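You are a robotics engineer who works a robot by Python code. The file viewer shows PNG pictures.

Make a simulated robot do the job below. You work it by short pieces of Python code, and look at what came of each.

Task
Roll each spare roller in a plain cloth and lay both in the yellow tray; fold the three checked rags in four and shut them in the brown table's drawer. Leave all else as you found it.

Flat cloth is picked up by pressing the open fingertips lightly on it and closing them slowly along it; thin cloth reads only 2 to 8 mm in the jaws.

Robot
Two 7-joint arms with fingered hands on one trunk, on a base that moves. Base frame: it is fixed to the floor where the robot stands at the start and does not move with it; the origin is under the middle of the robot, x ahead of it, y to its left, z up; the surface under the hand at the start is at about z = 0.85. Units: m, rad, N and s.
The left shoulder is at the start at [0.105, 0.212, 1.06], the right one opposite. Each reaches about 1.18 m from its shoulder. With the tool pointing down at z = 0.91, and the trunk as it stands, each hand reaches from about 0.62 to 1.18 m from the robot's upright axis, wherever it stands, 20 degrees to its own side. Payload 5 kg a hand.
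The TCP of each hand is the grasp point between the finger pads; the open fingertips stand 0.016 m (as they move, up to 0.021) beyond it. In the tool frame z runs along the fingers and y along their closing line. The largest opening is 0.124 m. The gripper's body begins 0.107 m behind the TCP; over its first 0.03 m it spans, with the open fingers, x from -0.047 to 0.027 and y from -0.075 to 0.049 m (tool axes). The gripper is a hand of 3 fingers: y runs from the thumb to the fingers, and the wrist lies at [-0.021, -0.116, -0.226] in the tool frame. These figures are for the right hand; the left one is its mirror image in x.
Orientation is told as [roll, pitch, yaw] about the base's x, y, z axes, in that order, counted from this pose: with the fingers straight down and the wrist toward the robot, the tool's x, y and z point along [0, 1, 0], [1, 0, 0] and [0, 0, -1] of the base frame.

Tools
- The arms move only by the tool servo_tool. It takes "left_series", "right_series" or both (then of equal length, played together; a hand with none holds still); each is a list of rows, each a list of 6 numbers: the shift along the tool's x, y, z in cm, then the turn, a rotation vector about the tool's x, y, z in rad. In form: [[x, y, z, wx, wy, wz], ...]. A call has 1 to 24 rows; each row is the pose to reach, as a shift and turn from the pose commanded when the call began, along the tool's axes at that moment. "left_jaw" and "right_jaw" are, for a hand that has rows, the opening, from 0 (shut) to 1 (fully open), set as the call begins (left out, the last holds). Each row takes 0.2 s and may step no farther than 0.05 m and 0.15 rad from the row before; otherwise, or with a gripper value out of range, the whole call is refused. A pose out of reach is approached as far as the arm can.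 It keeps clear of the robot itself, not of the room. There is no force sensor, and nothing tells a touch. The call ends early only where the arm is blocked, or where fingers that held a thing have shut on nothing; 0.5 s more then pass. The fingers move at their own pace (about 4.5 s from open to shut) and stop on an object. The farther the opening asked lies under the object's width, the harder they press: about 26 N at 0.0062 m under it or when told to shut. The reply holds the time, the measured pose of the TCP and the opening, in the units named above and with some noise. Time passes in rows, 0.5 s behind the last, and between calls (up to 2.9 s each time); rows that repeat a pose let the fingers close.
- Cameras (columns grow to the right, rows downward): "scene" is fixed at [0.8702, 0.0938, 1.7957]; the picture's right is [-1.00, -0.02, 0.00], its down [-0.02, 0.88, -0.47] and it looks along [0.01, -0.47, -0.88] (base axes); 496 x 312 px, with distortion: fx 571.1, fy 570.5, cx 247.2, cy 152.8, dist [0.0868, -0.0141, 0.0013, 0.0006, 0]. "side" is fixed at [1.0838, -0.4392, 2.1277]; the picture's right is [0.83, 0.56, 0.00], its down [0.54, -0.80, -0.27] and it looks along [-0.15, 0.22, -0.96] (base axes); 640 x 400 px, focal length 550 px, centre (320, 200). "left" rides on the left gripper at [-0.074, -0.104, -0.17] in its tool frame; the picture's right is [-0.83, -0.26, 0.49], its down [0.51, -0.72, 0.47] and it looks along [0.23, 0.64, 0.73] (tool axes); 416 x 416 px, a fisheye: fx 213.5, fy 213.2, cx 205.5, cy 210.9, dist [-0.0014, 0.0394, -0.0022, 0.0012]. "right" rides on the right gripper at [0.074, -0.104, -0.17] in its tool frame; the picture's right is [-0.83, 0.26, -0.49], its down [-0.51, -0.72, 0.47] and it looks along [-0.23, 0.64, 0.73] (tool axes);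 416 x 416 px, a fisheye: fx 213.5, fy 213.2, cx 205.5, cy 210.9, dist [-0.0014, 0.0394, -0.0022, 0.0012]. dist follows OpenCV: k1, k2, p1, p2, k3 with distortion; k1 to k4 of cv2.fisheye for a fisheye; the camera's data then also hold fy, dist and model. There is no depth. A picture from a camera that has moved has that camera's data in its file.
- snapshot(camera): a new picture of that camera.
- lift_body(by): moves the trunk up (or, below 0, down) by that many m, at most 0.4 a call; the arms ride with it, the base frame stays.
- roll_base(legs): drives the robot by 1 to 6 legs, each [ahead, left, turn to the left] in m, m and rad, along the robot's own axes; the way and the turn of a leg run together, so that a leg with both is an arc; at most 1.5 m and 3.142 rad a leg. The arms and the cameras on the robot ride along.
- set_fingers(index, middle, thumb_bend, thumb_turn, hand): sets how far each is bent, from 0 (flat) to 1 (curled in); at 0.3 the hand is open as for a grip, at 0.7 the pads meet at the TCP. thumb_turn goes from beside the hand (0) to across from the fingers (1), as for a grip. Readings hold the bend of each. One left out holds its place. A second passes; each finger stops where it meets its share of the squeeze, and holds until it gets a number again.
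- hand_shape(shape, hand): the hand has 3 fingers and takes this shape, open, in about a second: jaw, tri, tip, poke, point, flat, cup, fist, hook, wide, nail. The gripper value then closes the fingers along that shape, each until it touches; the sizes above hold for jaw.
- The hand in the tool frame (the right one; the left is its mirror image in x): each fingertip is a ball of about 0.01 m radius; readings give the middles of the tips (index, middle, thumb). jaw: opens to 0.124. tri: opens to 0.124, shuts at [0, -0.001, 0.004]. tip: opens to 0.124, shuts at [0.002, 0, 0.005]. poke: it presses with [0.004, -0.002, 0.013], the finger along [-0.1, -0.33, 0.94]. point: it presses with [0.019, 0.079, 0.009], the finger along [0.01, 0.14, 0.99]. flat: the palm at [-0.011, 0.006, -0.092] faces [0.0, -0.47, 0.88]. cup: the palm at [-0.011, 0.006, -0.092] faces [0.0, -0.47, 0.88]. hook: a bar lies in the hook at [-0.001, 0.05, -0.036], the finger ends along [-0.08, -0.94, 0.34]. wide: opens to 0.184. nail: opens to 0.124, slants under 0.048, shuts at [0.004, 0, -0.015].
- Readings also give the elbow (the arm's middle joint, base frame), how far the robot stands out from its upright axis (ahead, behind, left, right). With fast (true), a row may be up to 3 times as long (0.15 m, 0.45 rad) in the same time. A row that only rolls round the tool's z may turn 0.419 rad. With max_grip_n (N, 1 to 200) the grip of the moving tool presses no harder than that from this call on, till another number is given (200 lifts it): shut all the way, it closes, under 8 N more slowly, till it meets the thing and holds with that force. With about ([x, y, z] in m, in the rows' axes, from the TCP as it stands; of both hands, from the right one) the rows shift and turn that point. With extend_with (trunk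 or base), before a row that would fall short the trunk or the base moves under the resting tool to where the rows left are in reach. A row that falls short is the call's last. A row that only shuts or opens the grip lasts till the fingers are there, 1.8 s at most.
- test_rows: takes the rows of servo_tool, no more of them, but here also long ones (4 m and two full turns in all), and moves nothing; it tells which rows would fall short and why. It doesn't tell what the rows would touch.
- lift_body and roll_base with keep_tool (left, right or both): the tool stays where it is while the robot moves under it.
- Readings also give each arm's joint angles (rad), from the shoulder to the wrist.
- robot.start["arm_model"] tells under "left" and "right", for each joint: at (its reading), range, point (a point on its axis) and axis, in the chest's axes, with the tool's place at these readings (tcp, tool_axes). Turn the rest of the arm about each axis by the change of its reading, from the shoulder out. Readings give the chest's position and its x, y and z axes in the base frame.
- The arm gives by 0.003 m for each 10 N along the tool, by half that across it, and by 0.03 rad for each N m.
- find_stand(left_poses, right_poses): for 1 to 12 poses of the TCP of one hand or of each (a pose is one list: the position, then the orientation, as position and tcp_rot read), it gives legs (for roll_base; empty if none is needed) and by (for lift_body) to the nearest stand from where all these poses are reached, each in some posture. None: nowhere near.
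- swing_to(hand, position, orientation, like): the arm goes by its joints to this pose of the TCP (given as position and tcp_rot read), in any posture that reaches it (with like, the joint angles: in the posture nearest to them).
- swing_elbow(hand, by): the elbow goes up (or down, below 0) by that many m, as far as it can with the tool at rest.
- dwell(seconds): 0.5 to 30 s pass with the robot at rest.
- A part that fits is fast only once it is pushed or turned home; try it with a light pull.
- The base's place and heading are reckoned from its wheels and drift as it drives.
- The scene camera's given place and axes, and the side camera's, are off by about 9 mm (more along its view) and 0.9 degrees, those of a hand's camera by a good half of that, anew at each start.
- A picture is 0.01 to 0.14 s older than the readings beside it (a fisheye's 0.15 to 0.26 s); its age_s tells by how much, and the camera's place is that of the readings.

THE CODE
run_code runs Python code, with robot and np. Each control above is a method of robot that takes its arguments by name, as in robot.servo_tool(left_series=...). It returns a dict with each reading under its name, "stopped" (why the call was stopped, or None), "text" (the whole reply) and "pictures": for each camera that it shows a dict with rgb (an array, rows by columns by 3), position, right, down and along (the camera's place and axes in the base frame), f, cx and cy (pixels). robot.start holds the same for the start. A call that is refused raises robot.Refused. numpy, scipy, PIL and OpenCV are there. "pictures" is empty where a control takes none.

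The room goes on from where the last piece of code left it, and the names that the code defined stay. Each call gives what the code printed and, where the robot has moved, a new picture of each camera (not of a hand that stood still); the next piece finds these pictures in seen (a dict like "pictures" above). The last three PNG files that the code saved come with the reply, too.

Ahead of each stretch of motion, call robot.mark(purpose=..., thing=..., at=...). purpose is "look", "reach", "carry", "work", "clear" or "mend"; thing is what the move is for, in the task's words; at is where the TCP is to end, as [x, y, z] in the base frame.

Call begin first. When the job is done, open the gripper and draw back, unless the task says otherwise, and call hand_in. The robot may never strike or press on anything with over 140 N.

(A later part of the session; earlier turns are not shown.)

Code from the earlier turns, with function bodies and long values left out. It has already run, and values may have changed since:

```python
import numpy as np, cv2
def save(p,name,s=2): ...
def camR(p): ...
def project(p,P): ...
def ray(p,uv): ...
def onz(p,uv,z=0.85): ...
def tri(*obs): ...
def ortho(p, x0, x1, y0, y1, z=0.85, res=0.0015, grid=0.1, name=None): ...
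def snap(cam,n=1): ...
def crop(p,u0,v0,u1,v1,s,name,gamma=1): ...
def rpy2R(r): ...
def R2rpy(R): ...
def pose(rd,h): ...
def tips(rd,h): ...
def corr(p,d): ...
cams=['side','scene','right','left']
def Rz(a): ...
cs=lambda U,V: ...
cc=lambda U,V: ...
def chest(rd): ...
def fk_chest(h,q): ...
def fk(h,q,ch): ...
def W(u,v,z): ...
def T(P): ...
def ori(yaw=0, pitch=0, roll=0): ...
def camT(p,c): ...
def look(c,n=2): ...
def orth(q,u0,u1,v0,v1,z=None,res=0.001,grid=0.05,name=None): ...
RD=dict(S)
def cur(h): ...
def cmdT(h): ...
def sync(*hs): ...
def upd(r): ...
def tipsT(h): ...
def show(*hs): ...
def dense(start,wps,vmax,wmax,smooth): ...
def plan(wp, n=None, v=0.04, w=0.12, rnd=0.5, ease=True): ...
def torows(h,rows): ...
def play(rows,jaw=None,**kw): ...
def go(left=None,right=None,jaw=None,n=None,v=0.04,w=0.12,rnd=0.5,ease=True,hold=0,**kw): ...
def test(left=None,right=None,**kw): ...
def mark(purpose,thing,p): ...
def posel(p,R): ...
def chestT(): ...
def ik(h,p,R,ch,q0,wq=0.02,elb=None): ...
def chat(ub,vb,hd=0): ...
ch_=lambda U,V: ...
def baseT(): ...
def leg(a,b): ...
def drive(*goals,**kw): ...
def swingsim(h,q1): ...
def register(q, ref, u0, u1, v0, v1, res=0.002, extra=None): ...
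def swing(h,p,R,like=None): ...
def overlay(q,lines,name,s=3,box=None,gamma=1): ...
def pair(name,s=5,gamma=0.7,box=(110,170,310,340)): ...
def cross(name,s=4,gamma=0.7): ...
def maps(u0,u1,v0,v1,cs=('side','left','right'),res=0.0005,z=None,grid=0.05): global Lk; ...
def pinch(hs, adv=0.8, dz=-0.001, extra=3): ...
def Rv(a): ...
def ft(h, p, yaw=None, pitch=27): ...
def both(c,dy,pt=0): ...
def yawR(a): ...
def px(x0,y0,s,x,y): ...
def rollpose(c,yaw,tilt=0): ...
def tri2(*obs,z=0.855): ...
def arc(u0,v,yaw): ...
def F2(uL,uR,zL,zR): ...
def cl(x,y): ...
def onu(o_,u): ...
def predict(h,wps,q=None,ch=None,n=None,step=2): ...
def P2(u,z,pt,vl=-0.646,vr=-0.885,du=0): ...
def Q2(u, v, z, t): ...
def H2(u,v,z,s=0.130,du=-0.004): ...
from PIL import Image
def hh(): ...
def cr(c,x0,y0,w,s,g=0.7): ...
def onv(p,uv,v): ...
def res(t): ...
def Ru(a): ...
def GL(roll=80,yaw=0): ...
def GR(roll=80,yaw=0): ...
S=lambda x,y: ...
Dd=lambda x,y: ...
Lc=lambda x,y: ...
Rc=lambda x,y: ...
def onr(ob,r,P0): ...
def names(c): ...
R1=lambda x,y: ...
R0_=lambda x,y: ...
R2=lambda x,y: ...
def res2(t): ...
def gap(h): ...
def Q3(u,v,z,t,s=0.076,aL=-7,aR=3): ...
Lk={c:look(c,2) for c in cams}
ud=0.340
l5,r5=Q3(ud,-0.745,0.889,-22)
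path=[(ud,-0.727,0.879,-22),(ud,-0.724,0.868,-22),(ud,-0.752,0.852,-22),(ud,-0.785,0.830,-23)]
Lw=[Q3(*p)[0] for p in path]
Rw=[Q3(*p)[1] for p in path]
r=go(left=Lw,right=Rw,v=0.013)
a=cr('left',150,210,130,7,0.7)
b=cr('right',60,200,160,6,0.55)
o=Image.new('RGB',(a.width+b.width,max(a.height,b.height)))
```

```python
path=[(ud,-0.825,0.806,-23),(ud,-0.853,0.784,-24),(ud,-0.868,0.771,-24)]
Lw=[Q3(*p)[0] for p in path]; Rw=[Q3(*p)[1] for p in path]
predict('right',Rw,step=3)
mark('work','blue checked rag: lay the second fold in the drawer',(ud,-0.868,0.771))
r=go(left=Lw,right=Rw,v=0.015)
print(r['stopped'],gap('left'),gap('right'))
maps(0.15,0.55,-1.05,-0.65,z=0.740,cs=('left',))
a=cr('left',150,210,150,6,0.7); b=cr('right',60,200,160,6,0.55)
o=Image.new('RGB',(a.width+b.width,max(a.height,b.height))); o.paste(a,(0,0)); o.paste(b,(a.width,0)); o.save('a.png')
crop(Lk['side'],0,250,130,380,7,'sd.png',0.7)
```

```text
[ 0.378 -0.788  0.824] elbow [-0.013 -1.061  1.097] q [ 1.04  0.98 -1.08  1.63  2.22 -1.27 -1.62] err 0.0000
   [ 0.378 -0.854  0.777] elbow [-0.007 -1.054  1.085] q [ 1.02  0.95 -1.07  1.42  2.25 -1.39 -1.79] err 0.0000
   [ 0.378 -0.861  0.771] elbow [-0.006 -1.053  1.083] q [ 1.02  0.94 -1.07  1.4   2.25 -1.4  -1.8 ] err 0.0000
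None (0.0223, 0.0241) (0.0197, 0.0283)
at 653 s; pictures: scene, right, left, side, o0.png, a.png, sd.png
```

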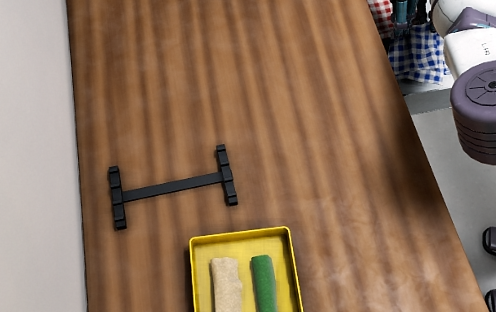

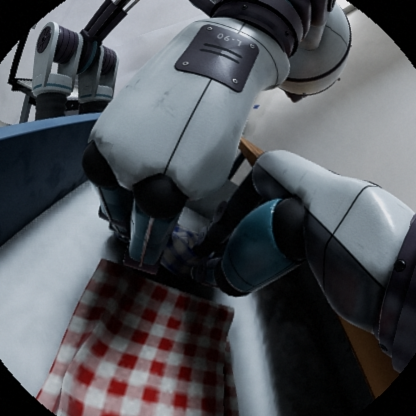

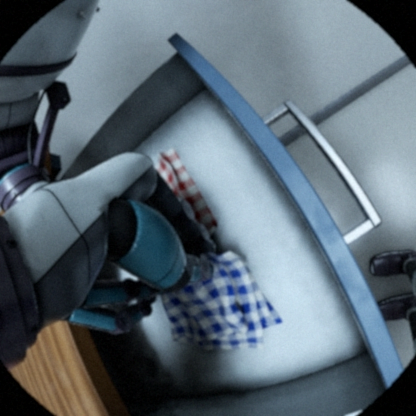

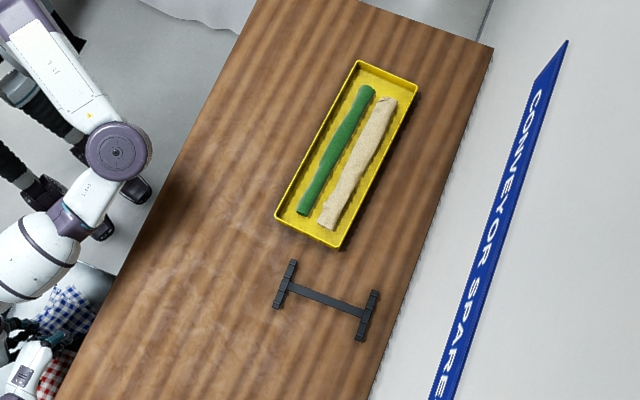

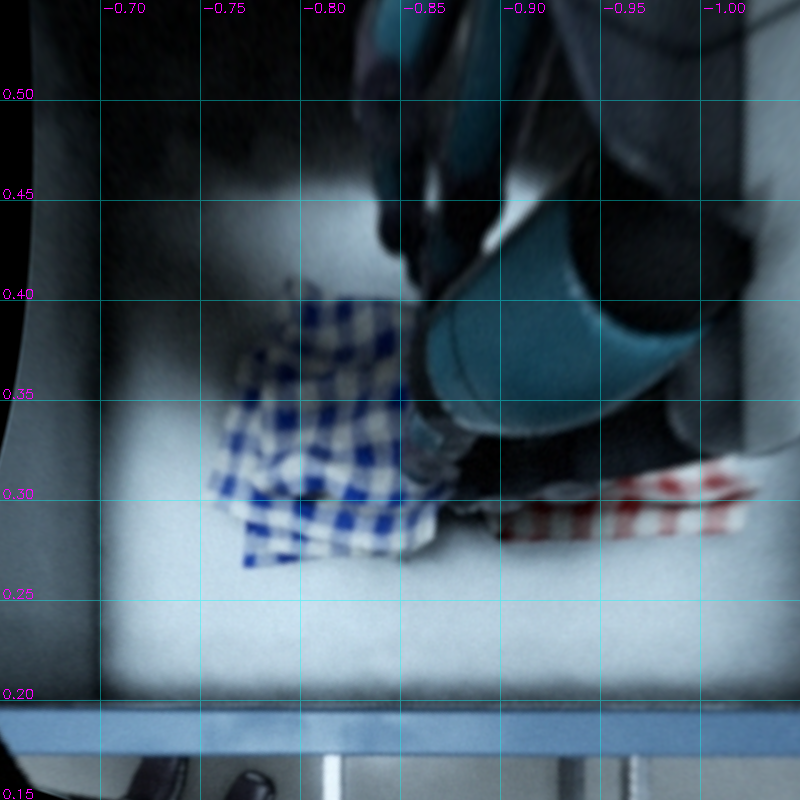

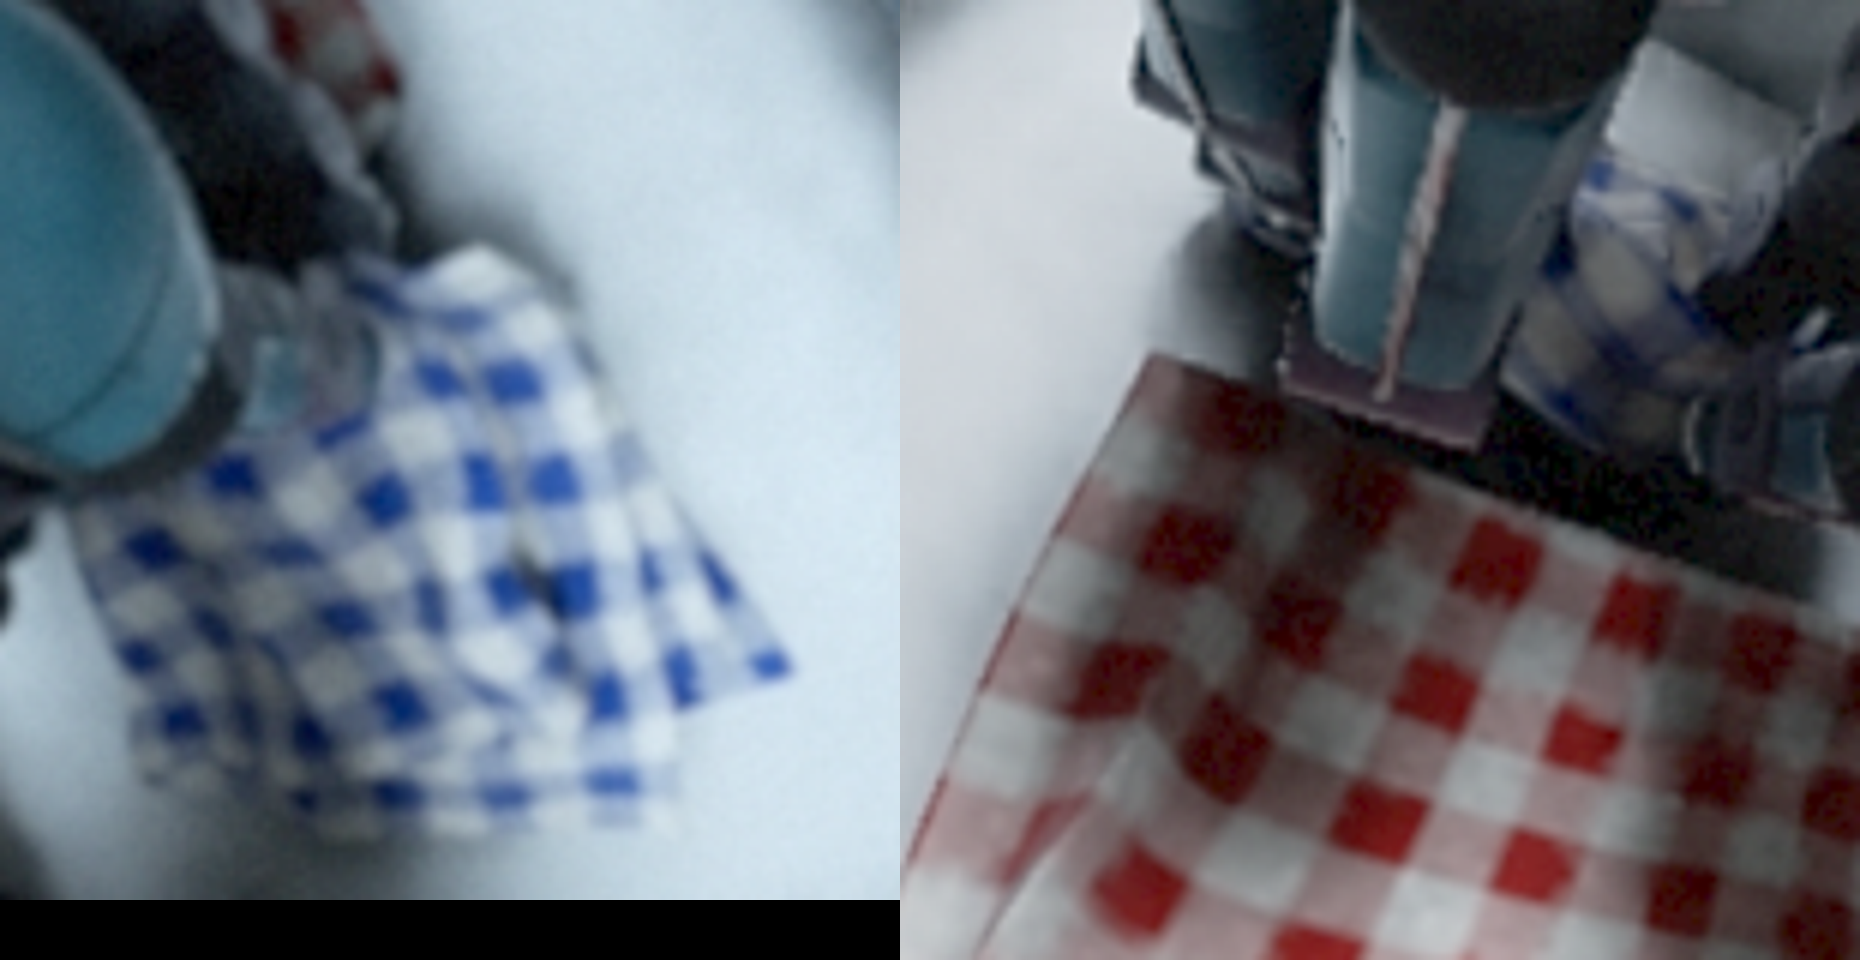

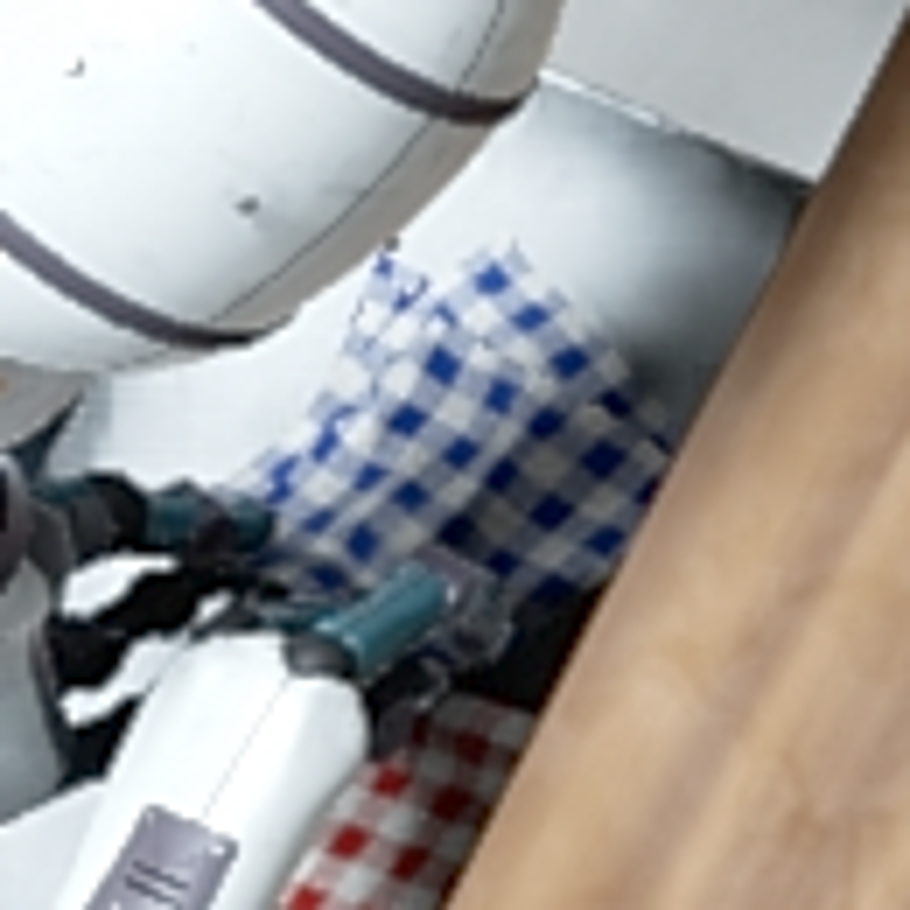

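```python
mark('clear','blue checked rag',(ud,-0.885,0.94))
l6,r6=Q3(ud,-0.869,0.772,-24)
r=go(left=[l6],right=[r6],jaw={'left':0.026/0.124,'right':0.026/0.124},n=4)
path=[(ud,-0.880,0.785,-24),(ud,-0.888,0.83,-22),(ud+0.005,-0.885,0.94,-14)]
Lw=[Q3(*p)[0] for p in path]; Rw=[Q3(*p)[1] for p in path]
predict('right',Rw,step=3)
r=go(left=Lw,right=Rw,v=0.03)
print(r['stopped'],gap('left'),gap('right')); show()
maps(0.15,0.55,-1.10,-0.65,z=0.740,cs=('side','left'))
hh()
```

```text
[ 0.378 -0.87   0.785] elbow [-0.008 -1.057  1.092] q [ 1.04  0.96 -1.08  1.4   2.26 -1.41 -1.8 ] err 0.0000
   [ 0.381 -0.879  0.897] elbow [-0.024 -1.085  1.148] q [ 1.16  1.07 -1.05  1.61  2.21 -1.41 -1.58] err 0.0000
   [ 0.383 -0.878  0.94 ] elbow [-0.025 -1.091  1.167] q [ 1.22  1.09 -1.04  1.68  2.19 -1.42 -1.49] err 0.0000
None (0.1427, 0.1444) (0.1447, 0.146)
left T [ 0.3068 -0.8917  0.9419] rpy [  7.2  12.4 -88.4] err mm [-0.2  0.3  0.9] rot [ 0.002 -0.001  0.001] w 0.1215 bend [0.31, 0.3, 0.3, 0.97] 
   q [1.506, -0.003, -1.461, 1.759, 0.883, -1.417, 0.456] elbow [ 0.472 -0.425  1.124] tips [[-0.0079, 0.0706, 0.0041], [0.0152, 0.0718, 0.0055], [0.0005, -0.0718, 0.0015]]
right T [ 0.3832 -0.8782  0.9409] rpy [  2.8 -16.   89.2] err mm [ 0.2 -0.2  0.9] rot [ 0.004 -0.005 -0.001] w 0.1174 bend [0.3, 0.3, 0.33, 0.97] 
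   q [1.222, 1.098, -1.047, 1.688, 2.194, -1.417, -1.491] elbow [-0.026 -1.092  1.168] tips [[0.0096, 0.071, 0.0038], [-0.0147, 0.0718, 0.0049], [0.0003, -0.0734, 0.0011]]
at 658 s; pictures: scene, right, left, side, o0.png, o1.png, hh.png
```

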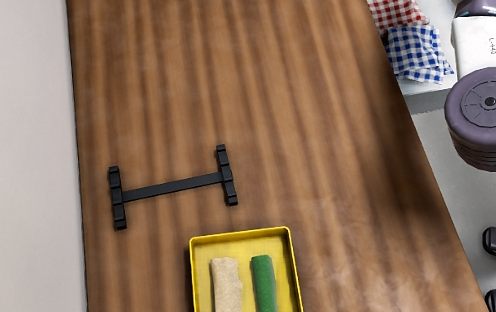

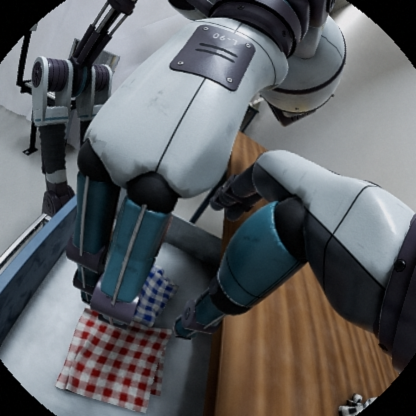

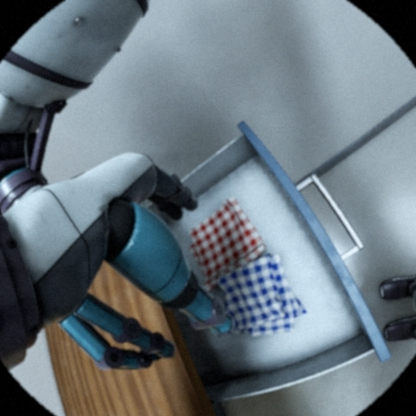

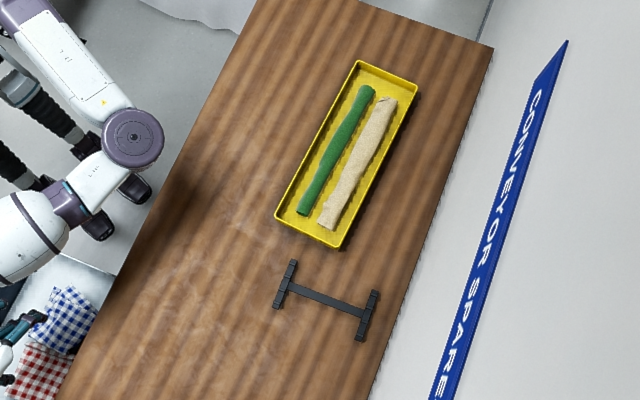

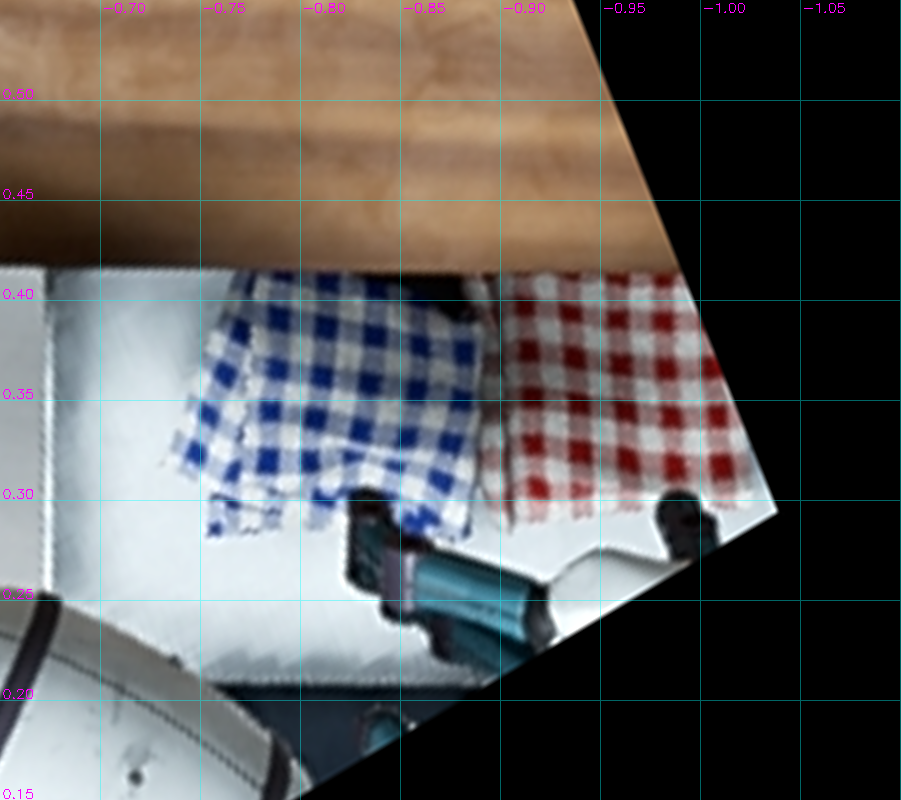

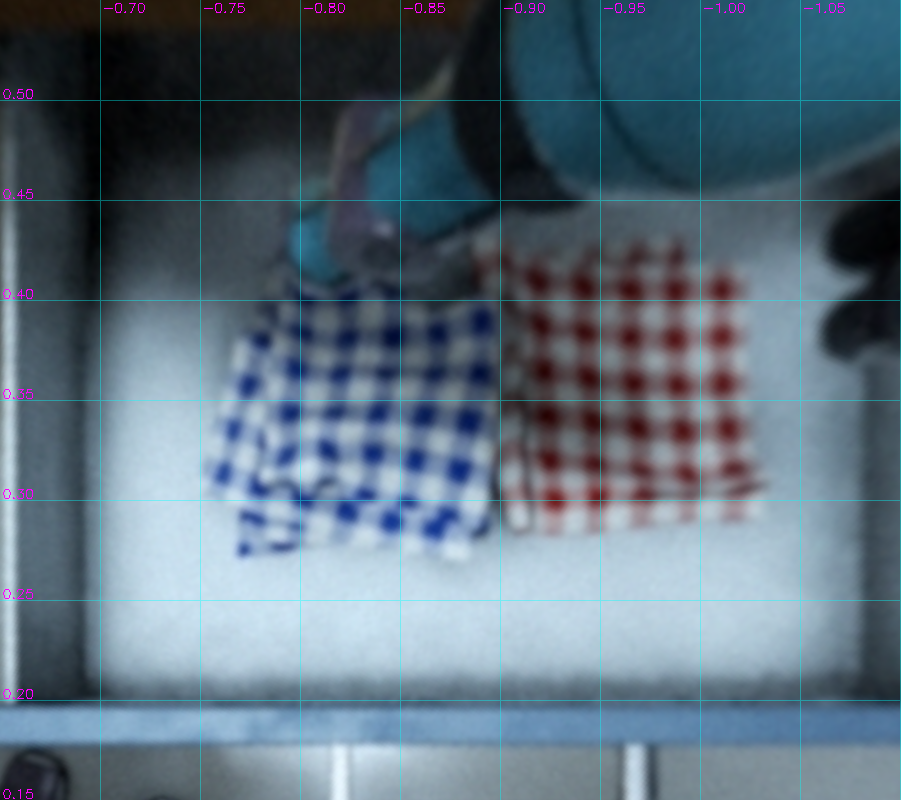

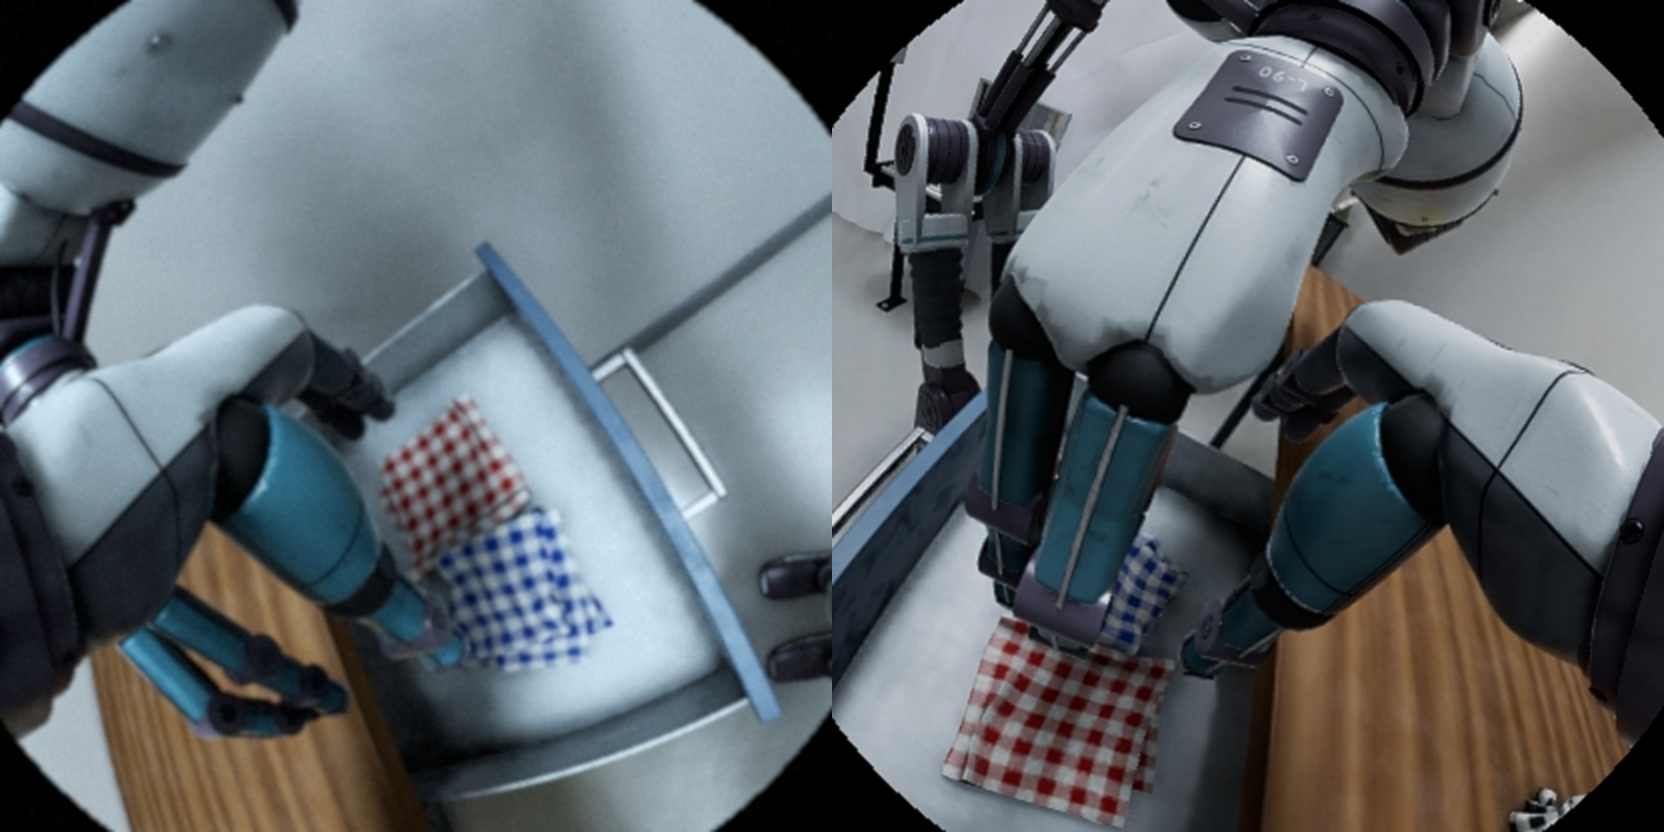

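```python
Lk={c:look(c,6) for c in cams}
a=cr('left',180,185,160,6,0.8); b=cr('right',45,255,160,6,0.6)
o=Image.new('RGB',(a.width+b.width,max(a.height,b.height))); o.paste(a,(0,0)); o.paste(b,(a.width,0)); o.save('a.png')
crop(Lk['scene'],360,0,470,100,9,'sc.png',1.0)
crop(Lk['side'],0,275,125,400,8,'sd.png',1.0)
```

```text
at 662 s; pictures: a.png, sc.png, sd.png
```

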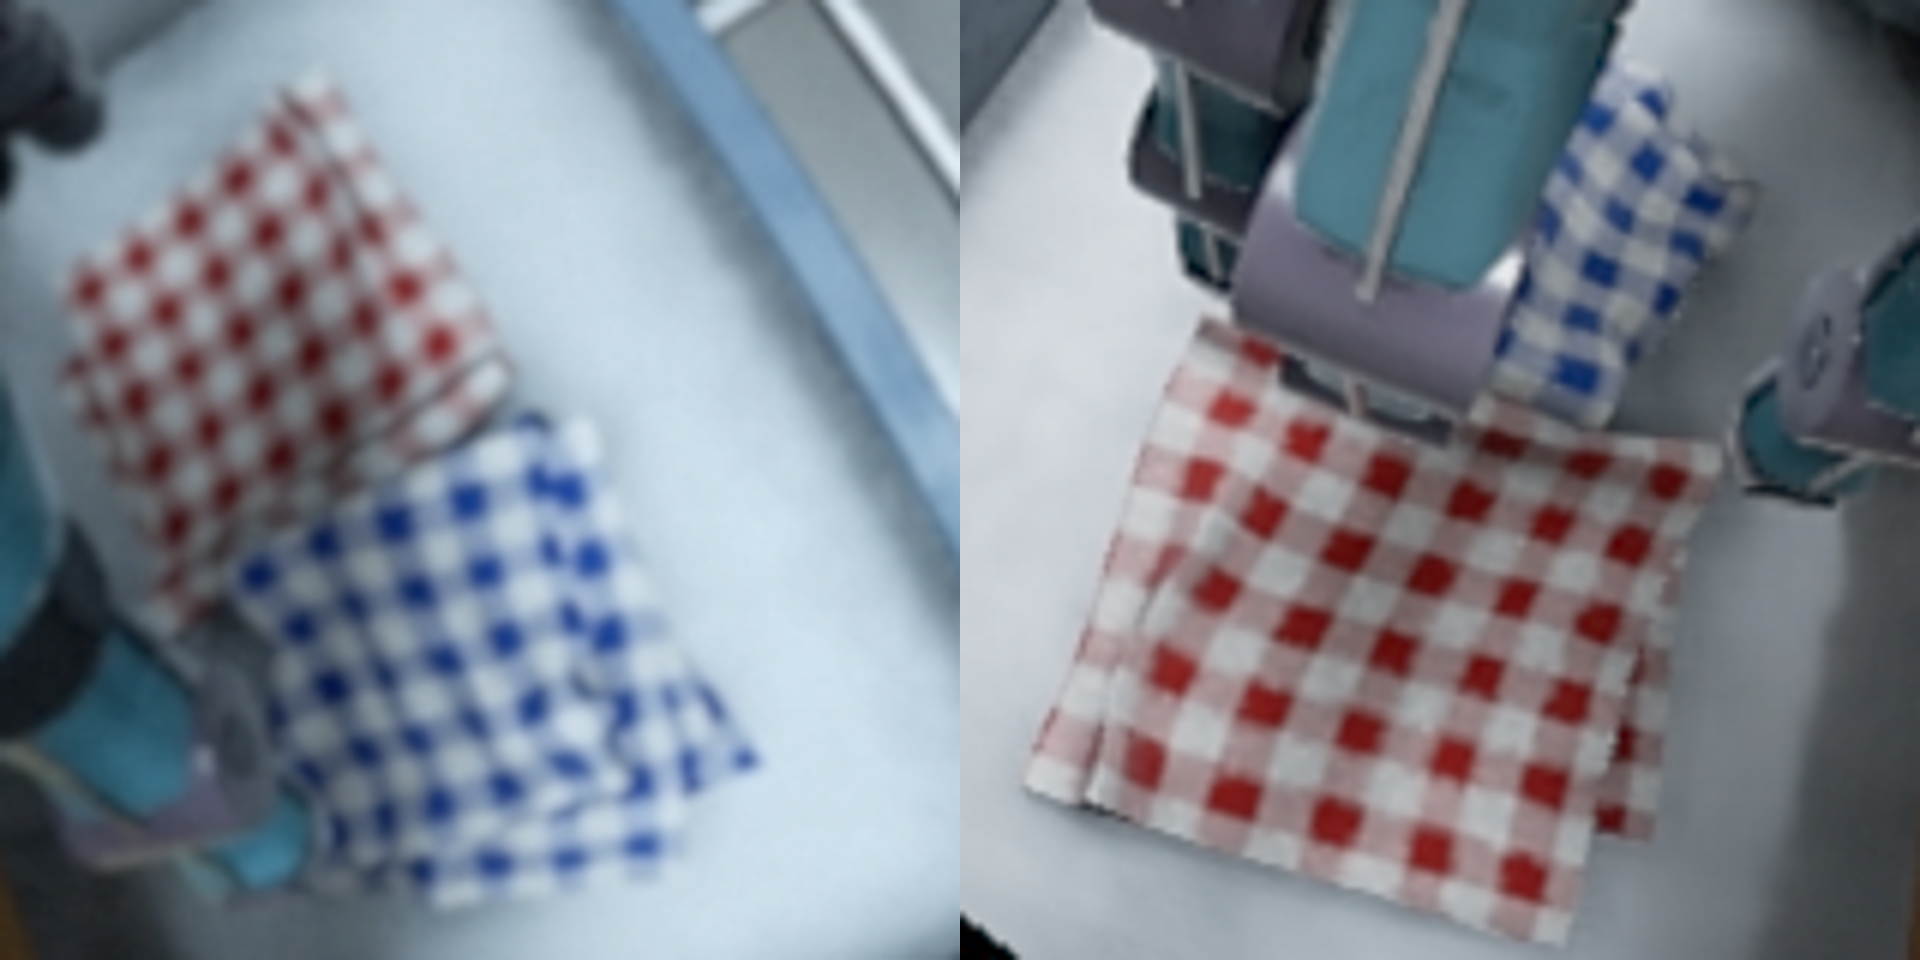

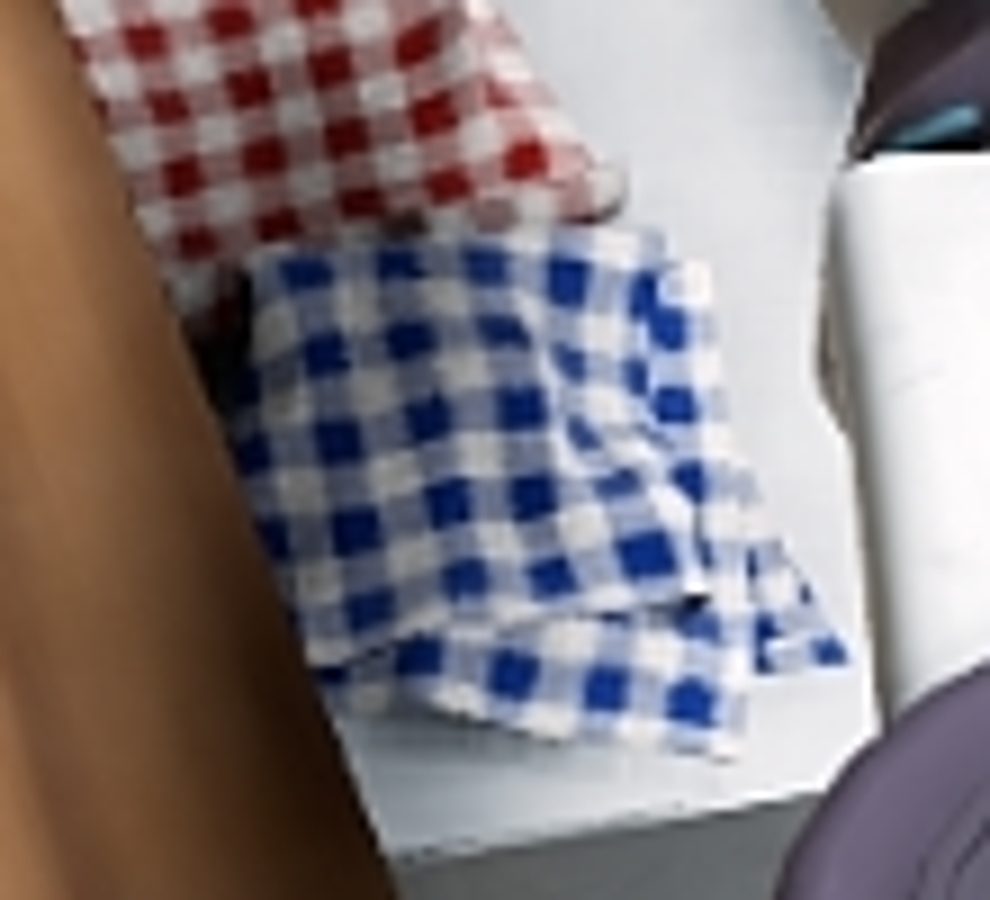

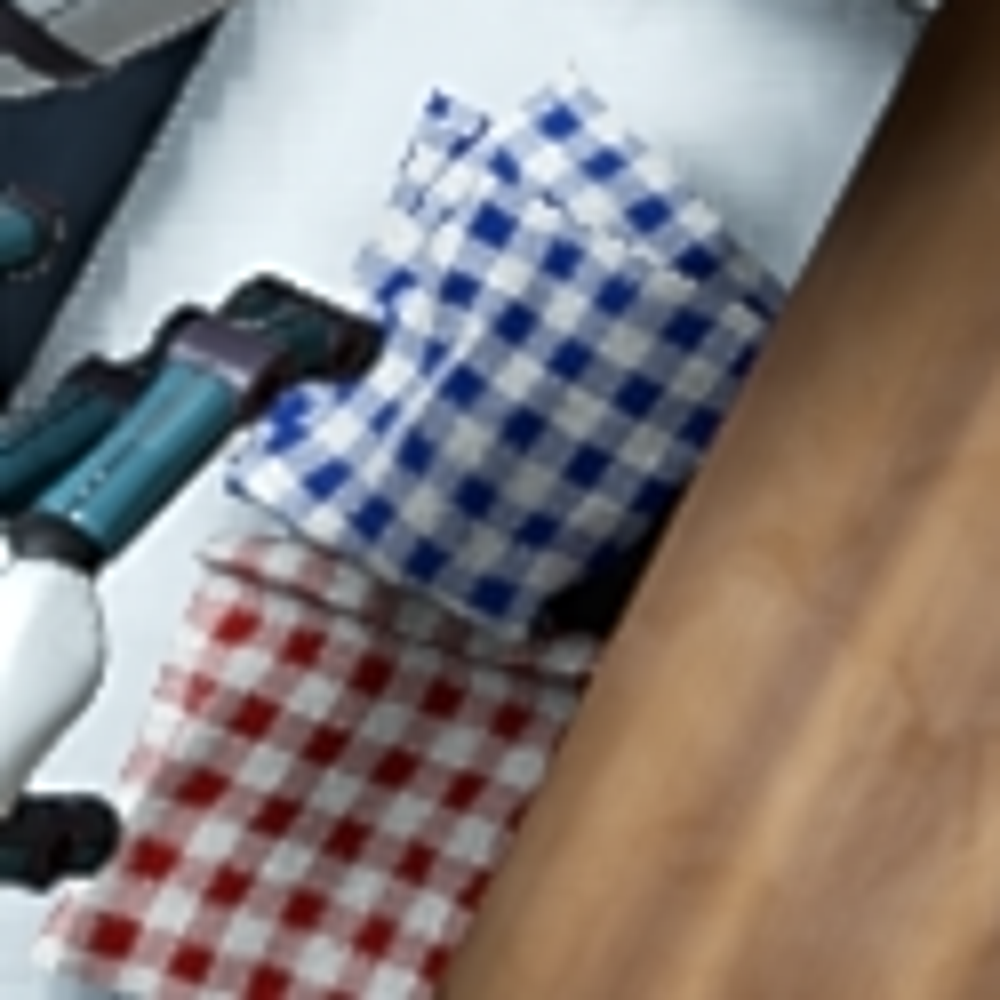

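```python
ch=chestT()
for h,yaws in (('left',(-30,-60,-90)),('right',(-45,-20,0,20))):
    for y in yaws:
        q=np.array(RD[h+'_joint angles'])
        rows=plan({h:[((0.5,-0.9,1.05),ori(y/2+(45 if h=='right' else -45),5)),((0.69,-1.08,0.95),ori(y,1.5)),((0.69,-1.08,0.866),ori(y,1.5))]})[h]
        for p,R in rows: q,e,pts=ik(h,p,R,ch,q)
        print(h,y,'err %.4f'%e,q.round(2),'elbow',pts[3].round(3),'wrist',pts[5].round(3))
```

```text
left -30 err 0.0263 [ 1.62 -0.4  -1.57  0.4   0.83 -0.82  0.9 ] elbow [ 0.379 -0.586  1.187] wrist [ 0.58  -0.968  1.089]
left -60 err 0.0236 [ 1.63 -0.4  -1.57  0.27  1.38 -0.64  0.  ] elbow [ 0.381 -0.586  1.192] wrist [ 0.629 -0.939  1.089]
left -90 err 0.0465 [ 1.65 -0.4  -1.57  0.17  1.93 -0.76 -0.88] elbow [ 0.382 -0.587  1.197] wrist [ 0.664 -0.912  1.093]
right -45 err 0.0000 [ 1.39  0.71 -1.15  1.24  0.61 -1.11  1.05] elbow [ 0.148 -1.023  1.133] wrist [ 0.589 -1.009  1.088]
right -20 err 0.0000 [ 1.41  0.77 -1.18  1.2   0.92 -0.86  0.51] elbow [ 0.129 -1.039  1.145] wrist [ 0.568 -1.058  1.088]
right 0 err 0.0000 [ 1.43  0.76 -1.18  1.1   1.3  -0.78 -0.09] elbow [ 0.134 -1.039  1.152] wrist [ 0.568 -1.101  1.088]
right 20 err 0.0000 [ 1.45  0.7  -1.13  0.92  1.64 -0.9  -0.71] elbow [ 0.16  -1.024  1.151] wrist [ 0.583 -1.142  1.088]
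at 662 s; pictures: none, as the robot has not moved
```

```python
Lw=[((0.32,-0.80,1.00),Rv(-5)@ori(-85,-5)),((0.40,-0.64,1.05),ori(-65,3)),((0.50,-0.55,1.06),ori(-45,5))]
Rw=[((0.44,-0.89,1.01),ori(80,10)),((0.54,-0.95,1.04),ori(30,8)),((0.64,-1.03,1.03),ori(-20,6))]
predict('left',Lw,step=3); print(); predict('right',Rw,step=3)
r=test(left=Lw,right=Rw)
```

```text
[ 0.309 -0.879  0.949] elbow [ 0.478 -0.411  1.123] q [ 1.5   0.03 -1.45  1.81  0.88 -1.42  0.47] err 0.0000
   [ 0.328 -0.787  1.003] elbow [ 0.507 -0.304  1.121] q [ 1.49  0.26 -1.35  2.11  0.85 -1.44  0.6 ] err 0.0000
   [ 0.375 -0.69   1.034] elbow [ 0.509 -0.182  1.123] q [ 1.44  0.51 -1.24  2.31  0.83 -1.44  0.74] err 0.0000
   [ 0.441 -0.603  1.054] elbow [ 0.487 -0.071  1.14 ] q [ 1.4   0.74 -1.13  2.4   0.82 -1.42  0.85] err 0.0000
   [ 0.5  -0.55  1.06] elbow [ 0.466 -0.015  1.155] q [ 1.38  0.87 -1.07  2.4   0.79 -1.42  0.93] err 0.0000

   [ 0.393 -0.88   0.952] elbow [-0.022 -1.093  1.172] q [ 1.24  1.1  -1.04  1.69  2.18 -1.41 -1.45] err 0.0000
   [ 0.452 -0.898  1.014] elbow [-0.009 -1.098  1.195] q [ 1.35  1.1  -1.02  1.71  2.07 -1.28 -1.18] err 0.0000
   [ 0.492 -0.921  1.026] elbow [-0.018 -1.102  1.205] q [ 1.37  1.12 -1.03  1.73  1.95 -1.08 -0.88] err 0.0000
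   [ 0.532 -0.946  1.037] elbow [-0.016 -1.103  1.215] q [ 1.42  1.13 -1.07  1.75  1.71 -0.93 -0.48] err 0.0000
   [ 0.572 -0.976  1.037] elbow [ 0.001 -1.101  1.215] q [ 1.45  1.09 -1.1   1.74  1.38 -0.88 -0.01] err 0.0000
   [ 0.612 -1.008  1.033] elbow [ 0.035 -1.093  1.206] q [ 1.47  1.02 -1.11  1.69  1.05 -0.97  0.44] err 0.0000
   [ 0.64 -1.03  1.03] elbow [ 0.068 -1.082  1.199] q [ 1.49  0.95 -1.11  1.63  0.87 -1.08  0.7 ] err 0.0000
19 rows: every row is in reach
left fingertips at the last pose, as now bent (base frame): [[0.659, -0.478, 1.062], [0.673, -0.459, 1.062], [0.544, -0.393, 1.052]]
right fingertips at the last pose, as now bent (base frame): [[0.911, -0.874, 1.035], [0.909, -0.898, 1.034], [0.768, -0.863, 1.021]]
at 664 s; pictures: scene, side
```

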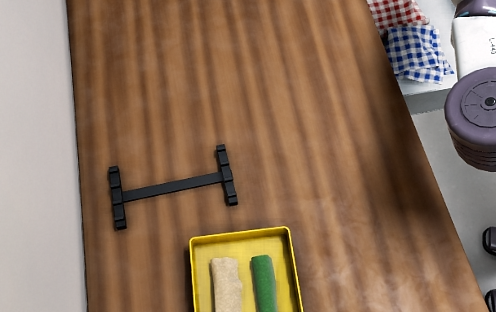

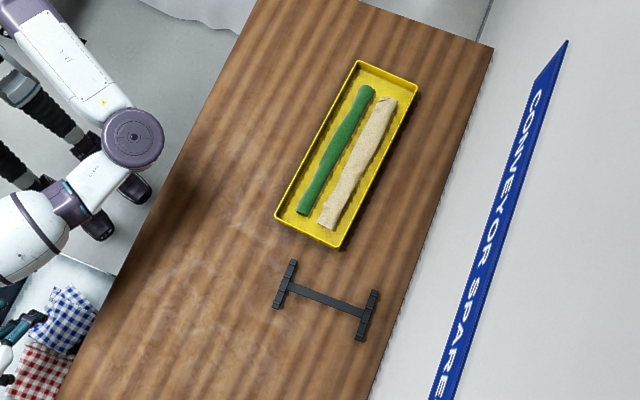

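```python
Lw=[((0.33,-0.80,1.00),Rv(-5)@ori(-85,-5)),((0.44,-0.67,1.05),ori(-65,3)),((0.56,-0.58,1.05),ori(-50,5))]
Rw=[((0.45,-0.88,1.00),ori(80,10)),((0.55,-0.94,1.03),ori(30,8)),((0.64,-1.03,1.02),ori(-20,6))]
mark('reach','black checked rag',(0.64,-1.03,1.02))
r=go(left=Lw,right=Rw,jaw=0.046,v=0.045,w=0.14)
print(r['stopped']); show()
maps(0.58,0.98,-1.25,-0.88,cs=('left','right'),res=0.0004,z=0.858)
hh()
```

```text
None
left T [ 0.5599 -0.5803  1.0503] rpy [  0.3  -5.  -50.1] err mm [-0.1 -0.3  0.3] rot [ 0.003 -0.004 -0.002] w 0.0463 bend [0.55, 0.55, 0.55, 1.0] 
   q [1.391, 0.824, -1.079, 2.213, 0.846, -1.3, 0.742] elbow [ 0.476 -0.036  1.153] tips [[-0.0077, 0.0333, 0.0047], [0.0152, 0.0317, 0.0042], [0.0005, -0.0344, 0.0038]]
right T [ 0.6398 -1.0297  1.0219] rpy [  0.   -6.2 -19.7] err mm [-0.2  0.3  1.9] rot [-0.001 -0.003  0.005] w 0.0466 bend [0.55, 0.55, 0.54, 1.0] 
   q [1.503, 0.953, -1.152, 1.621, 0.874, -1.051, 0.712] elbow [ 0.067 -1.083  1.204] tips [[0.0089, 0.0319, 0.0055], [-0.0151, 0.0331, 0.0049], [0.0002, -0.0335, 0.0024]]
at 668 s; pictures: scene, right, left, side, o0.png, o1.png, hh.png
```

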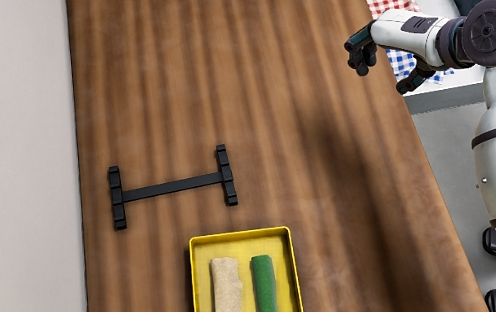

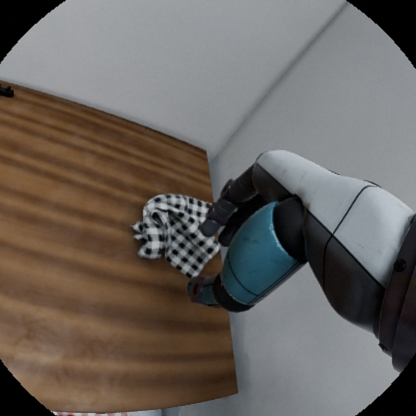

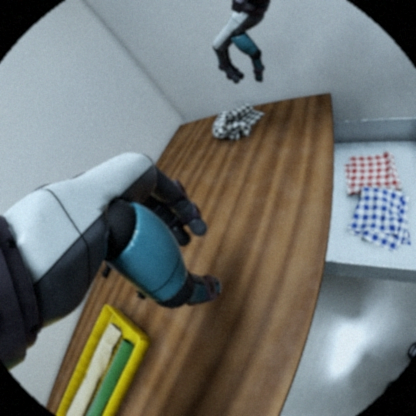

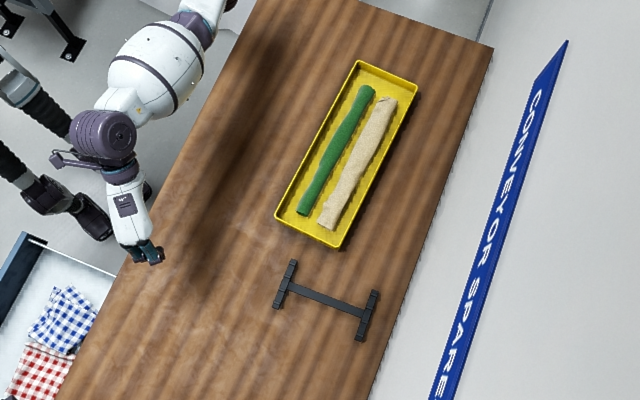

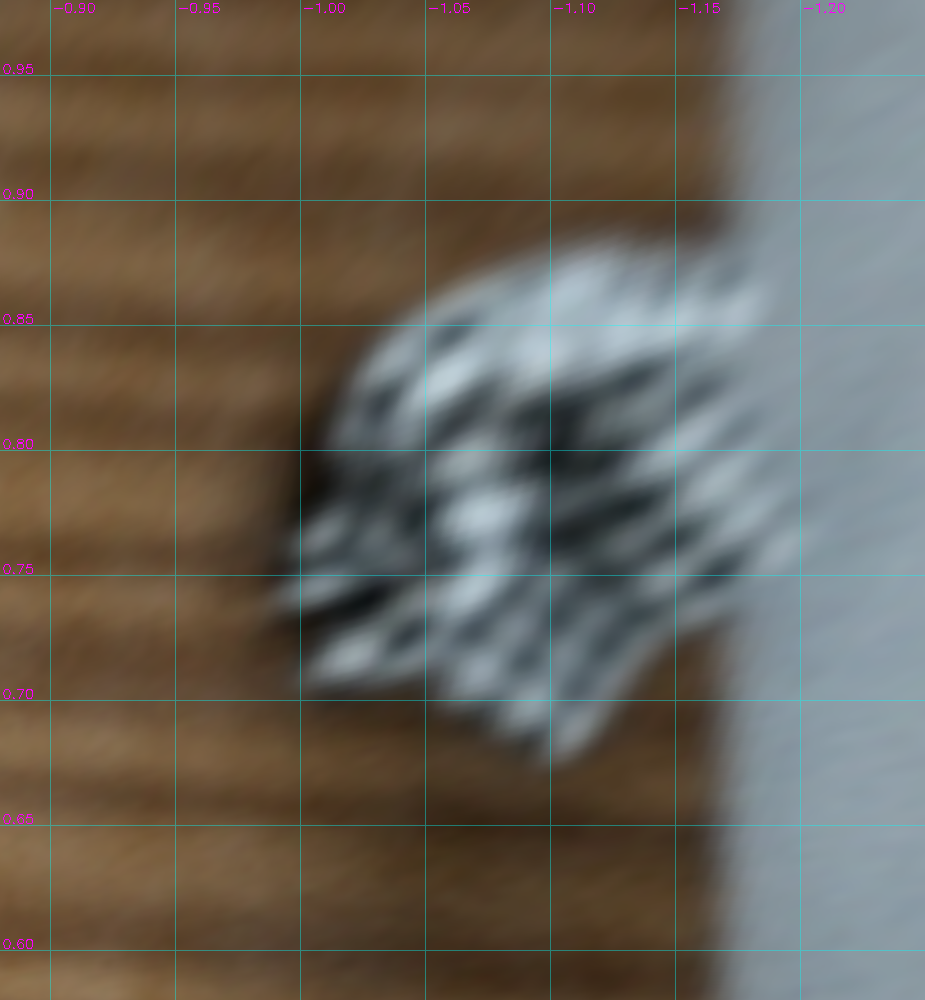

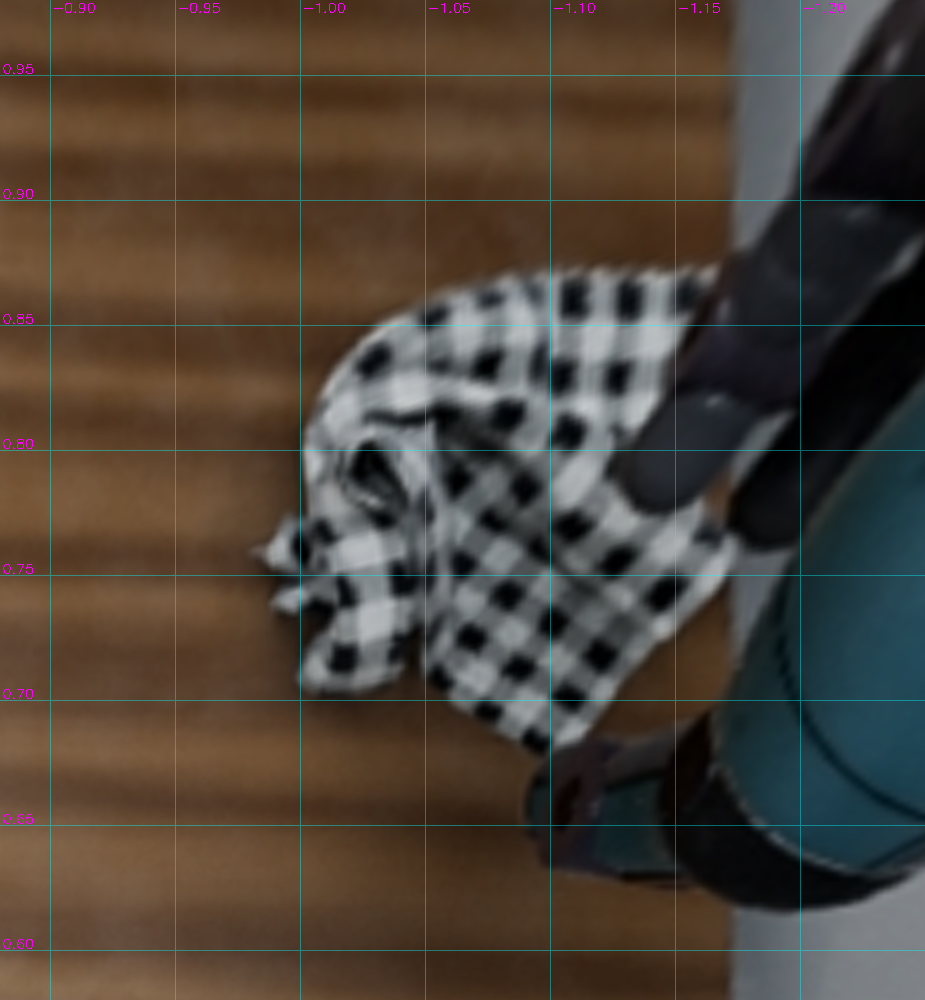

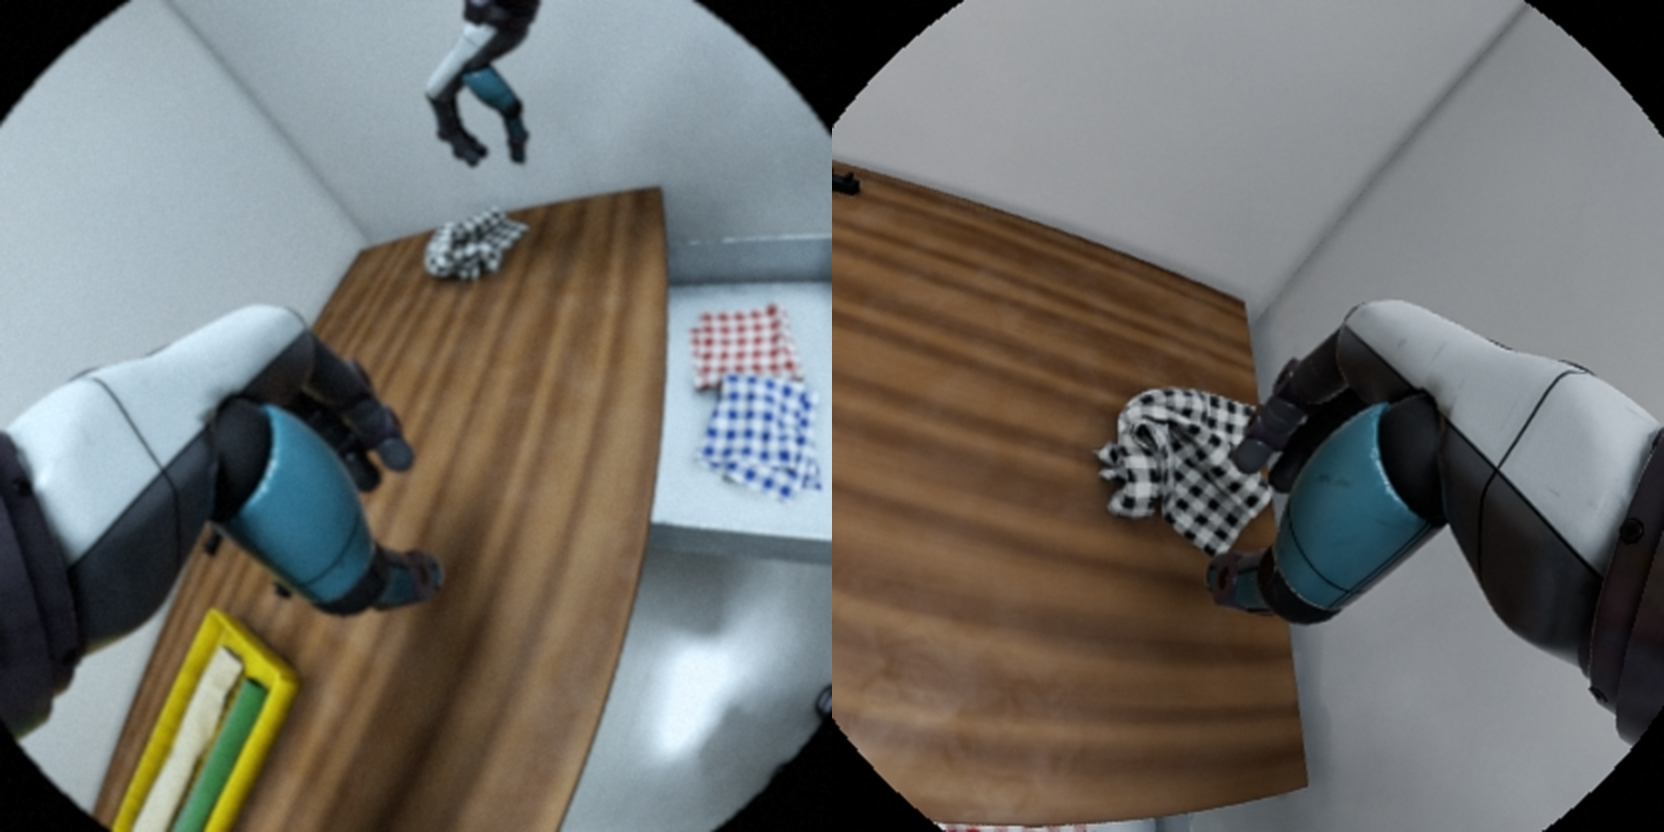

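```python
Lk={c:look(c,8) for c in ('left','right')}
LkB0=dict(Lk)
a=cr('left',200,85,75,12,0.8); b=cr('right',120,180,112,8,0.7)
o=Image.new('RGB',(a.width+b.width,max(a.height,b.height))); o.paste(a,(0,0)); o.paste(b,(a.width,0)); o.save('a.png')
print(Lk['left']['position'],Lk['right']['position'])
```

```text
[ 0.4256 -0.5401  1.2101] [ 0.5533 -0.9202  1.1803]
at 668 s; pictures: a.png
```

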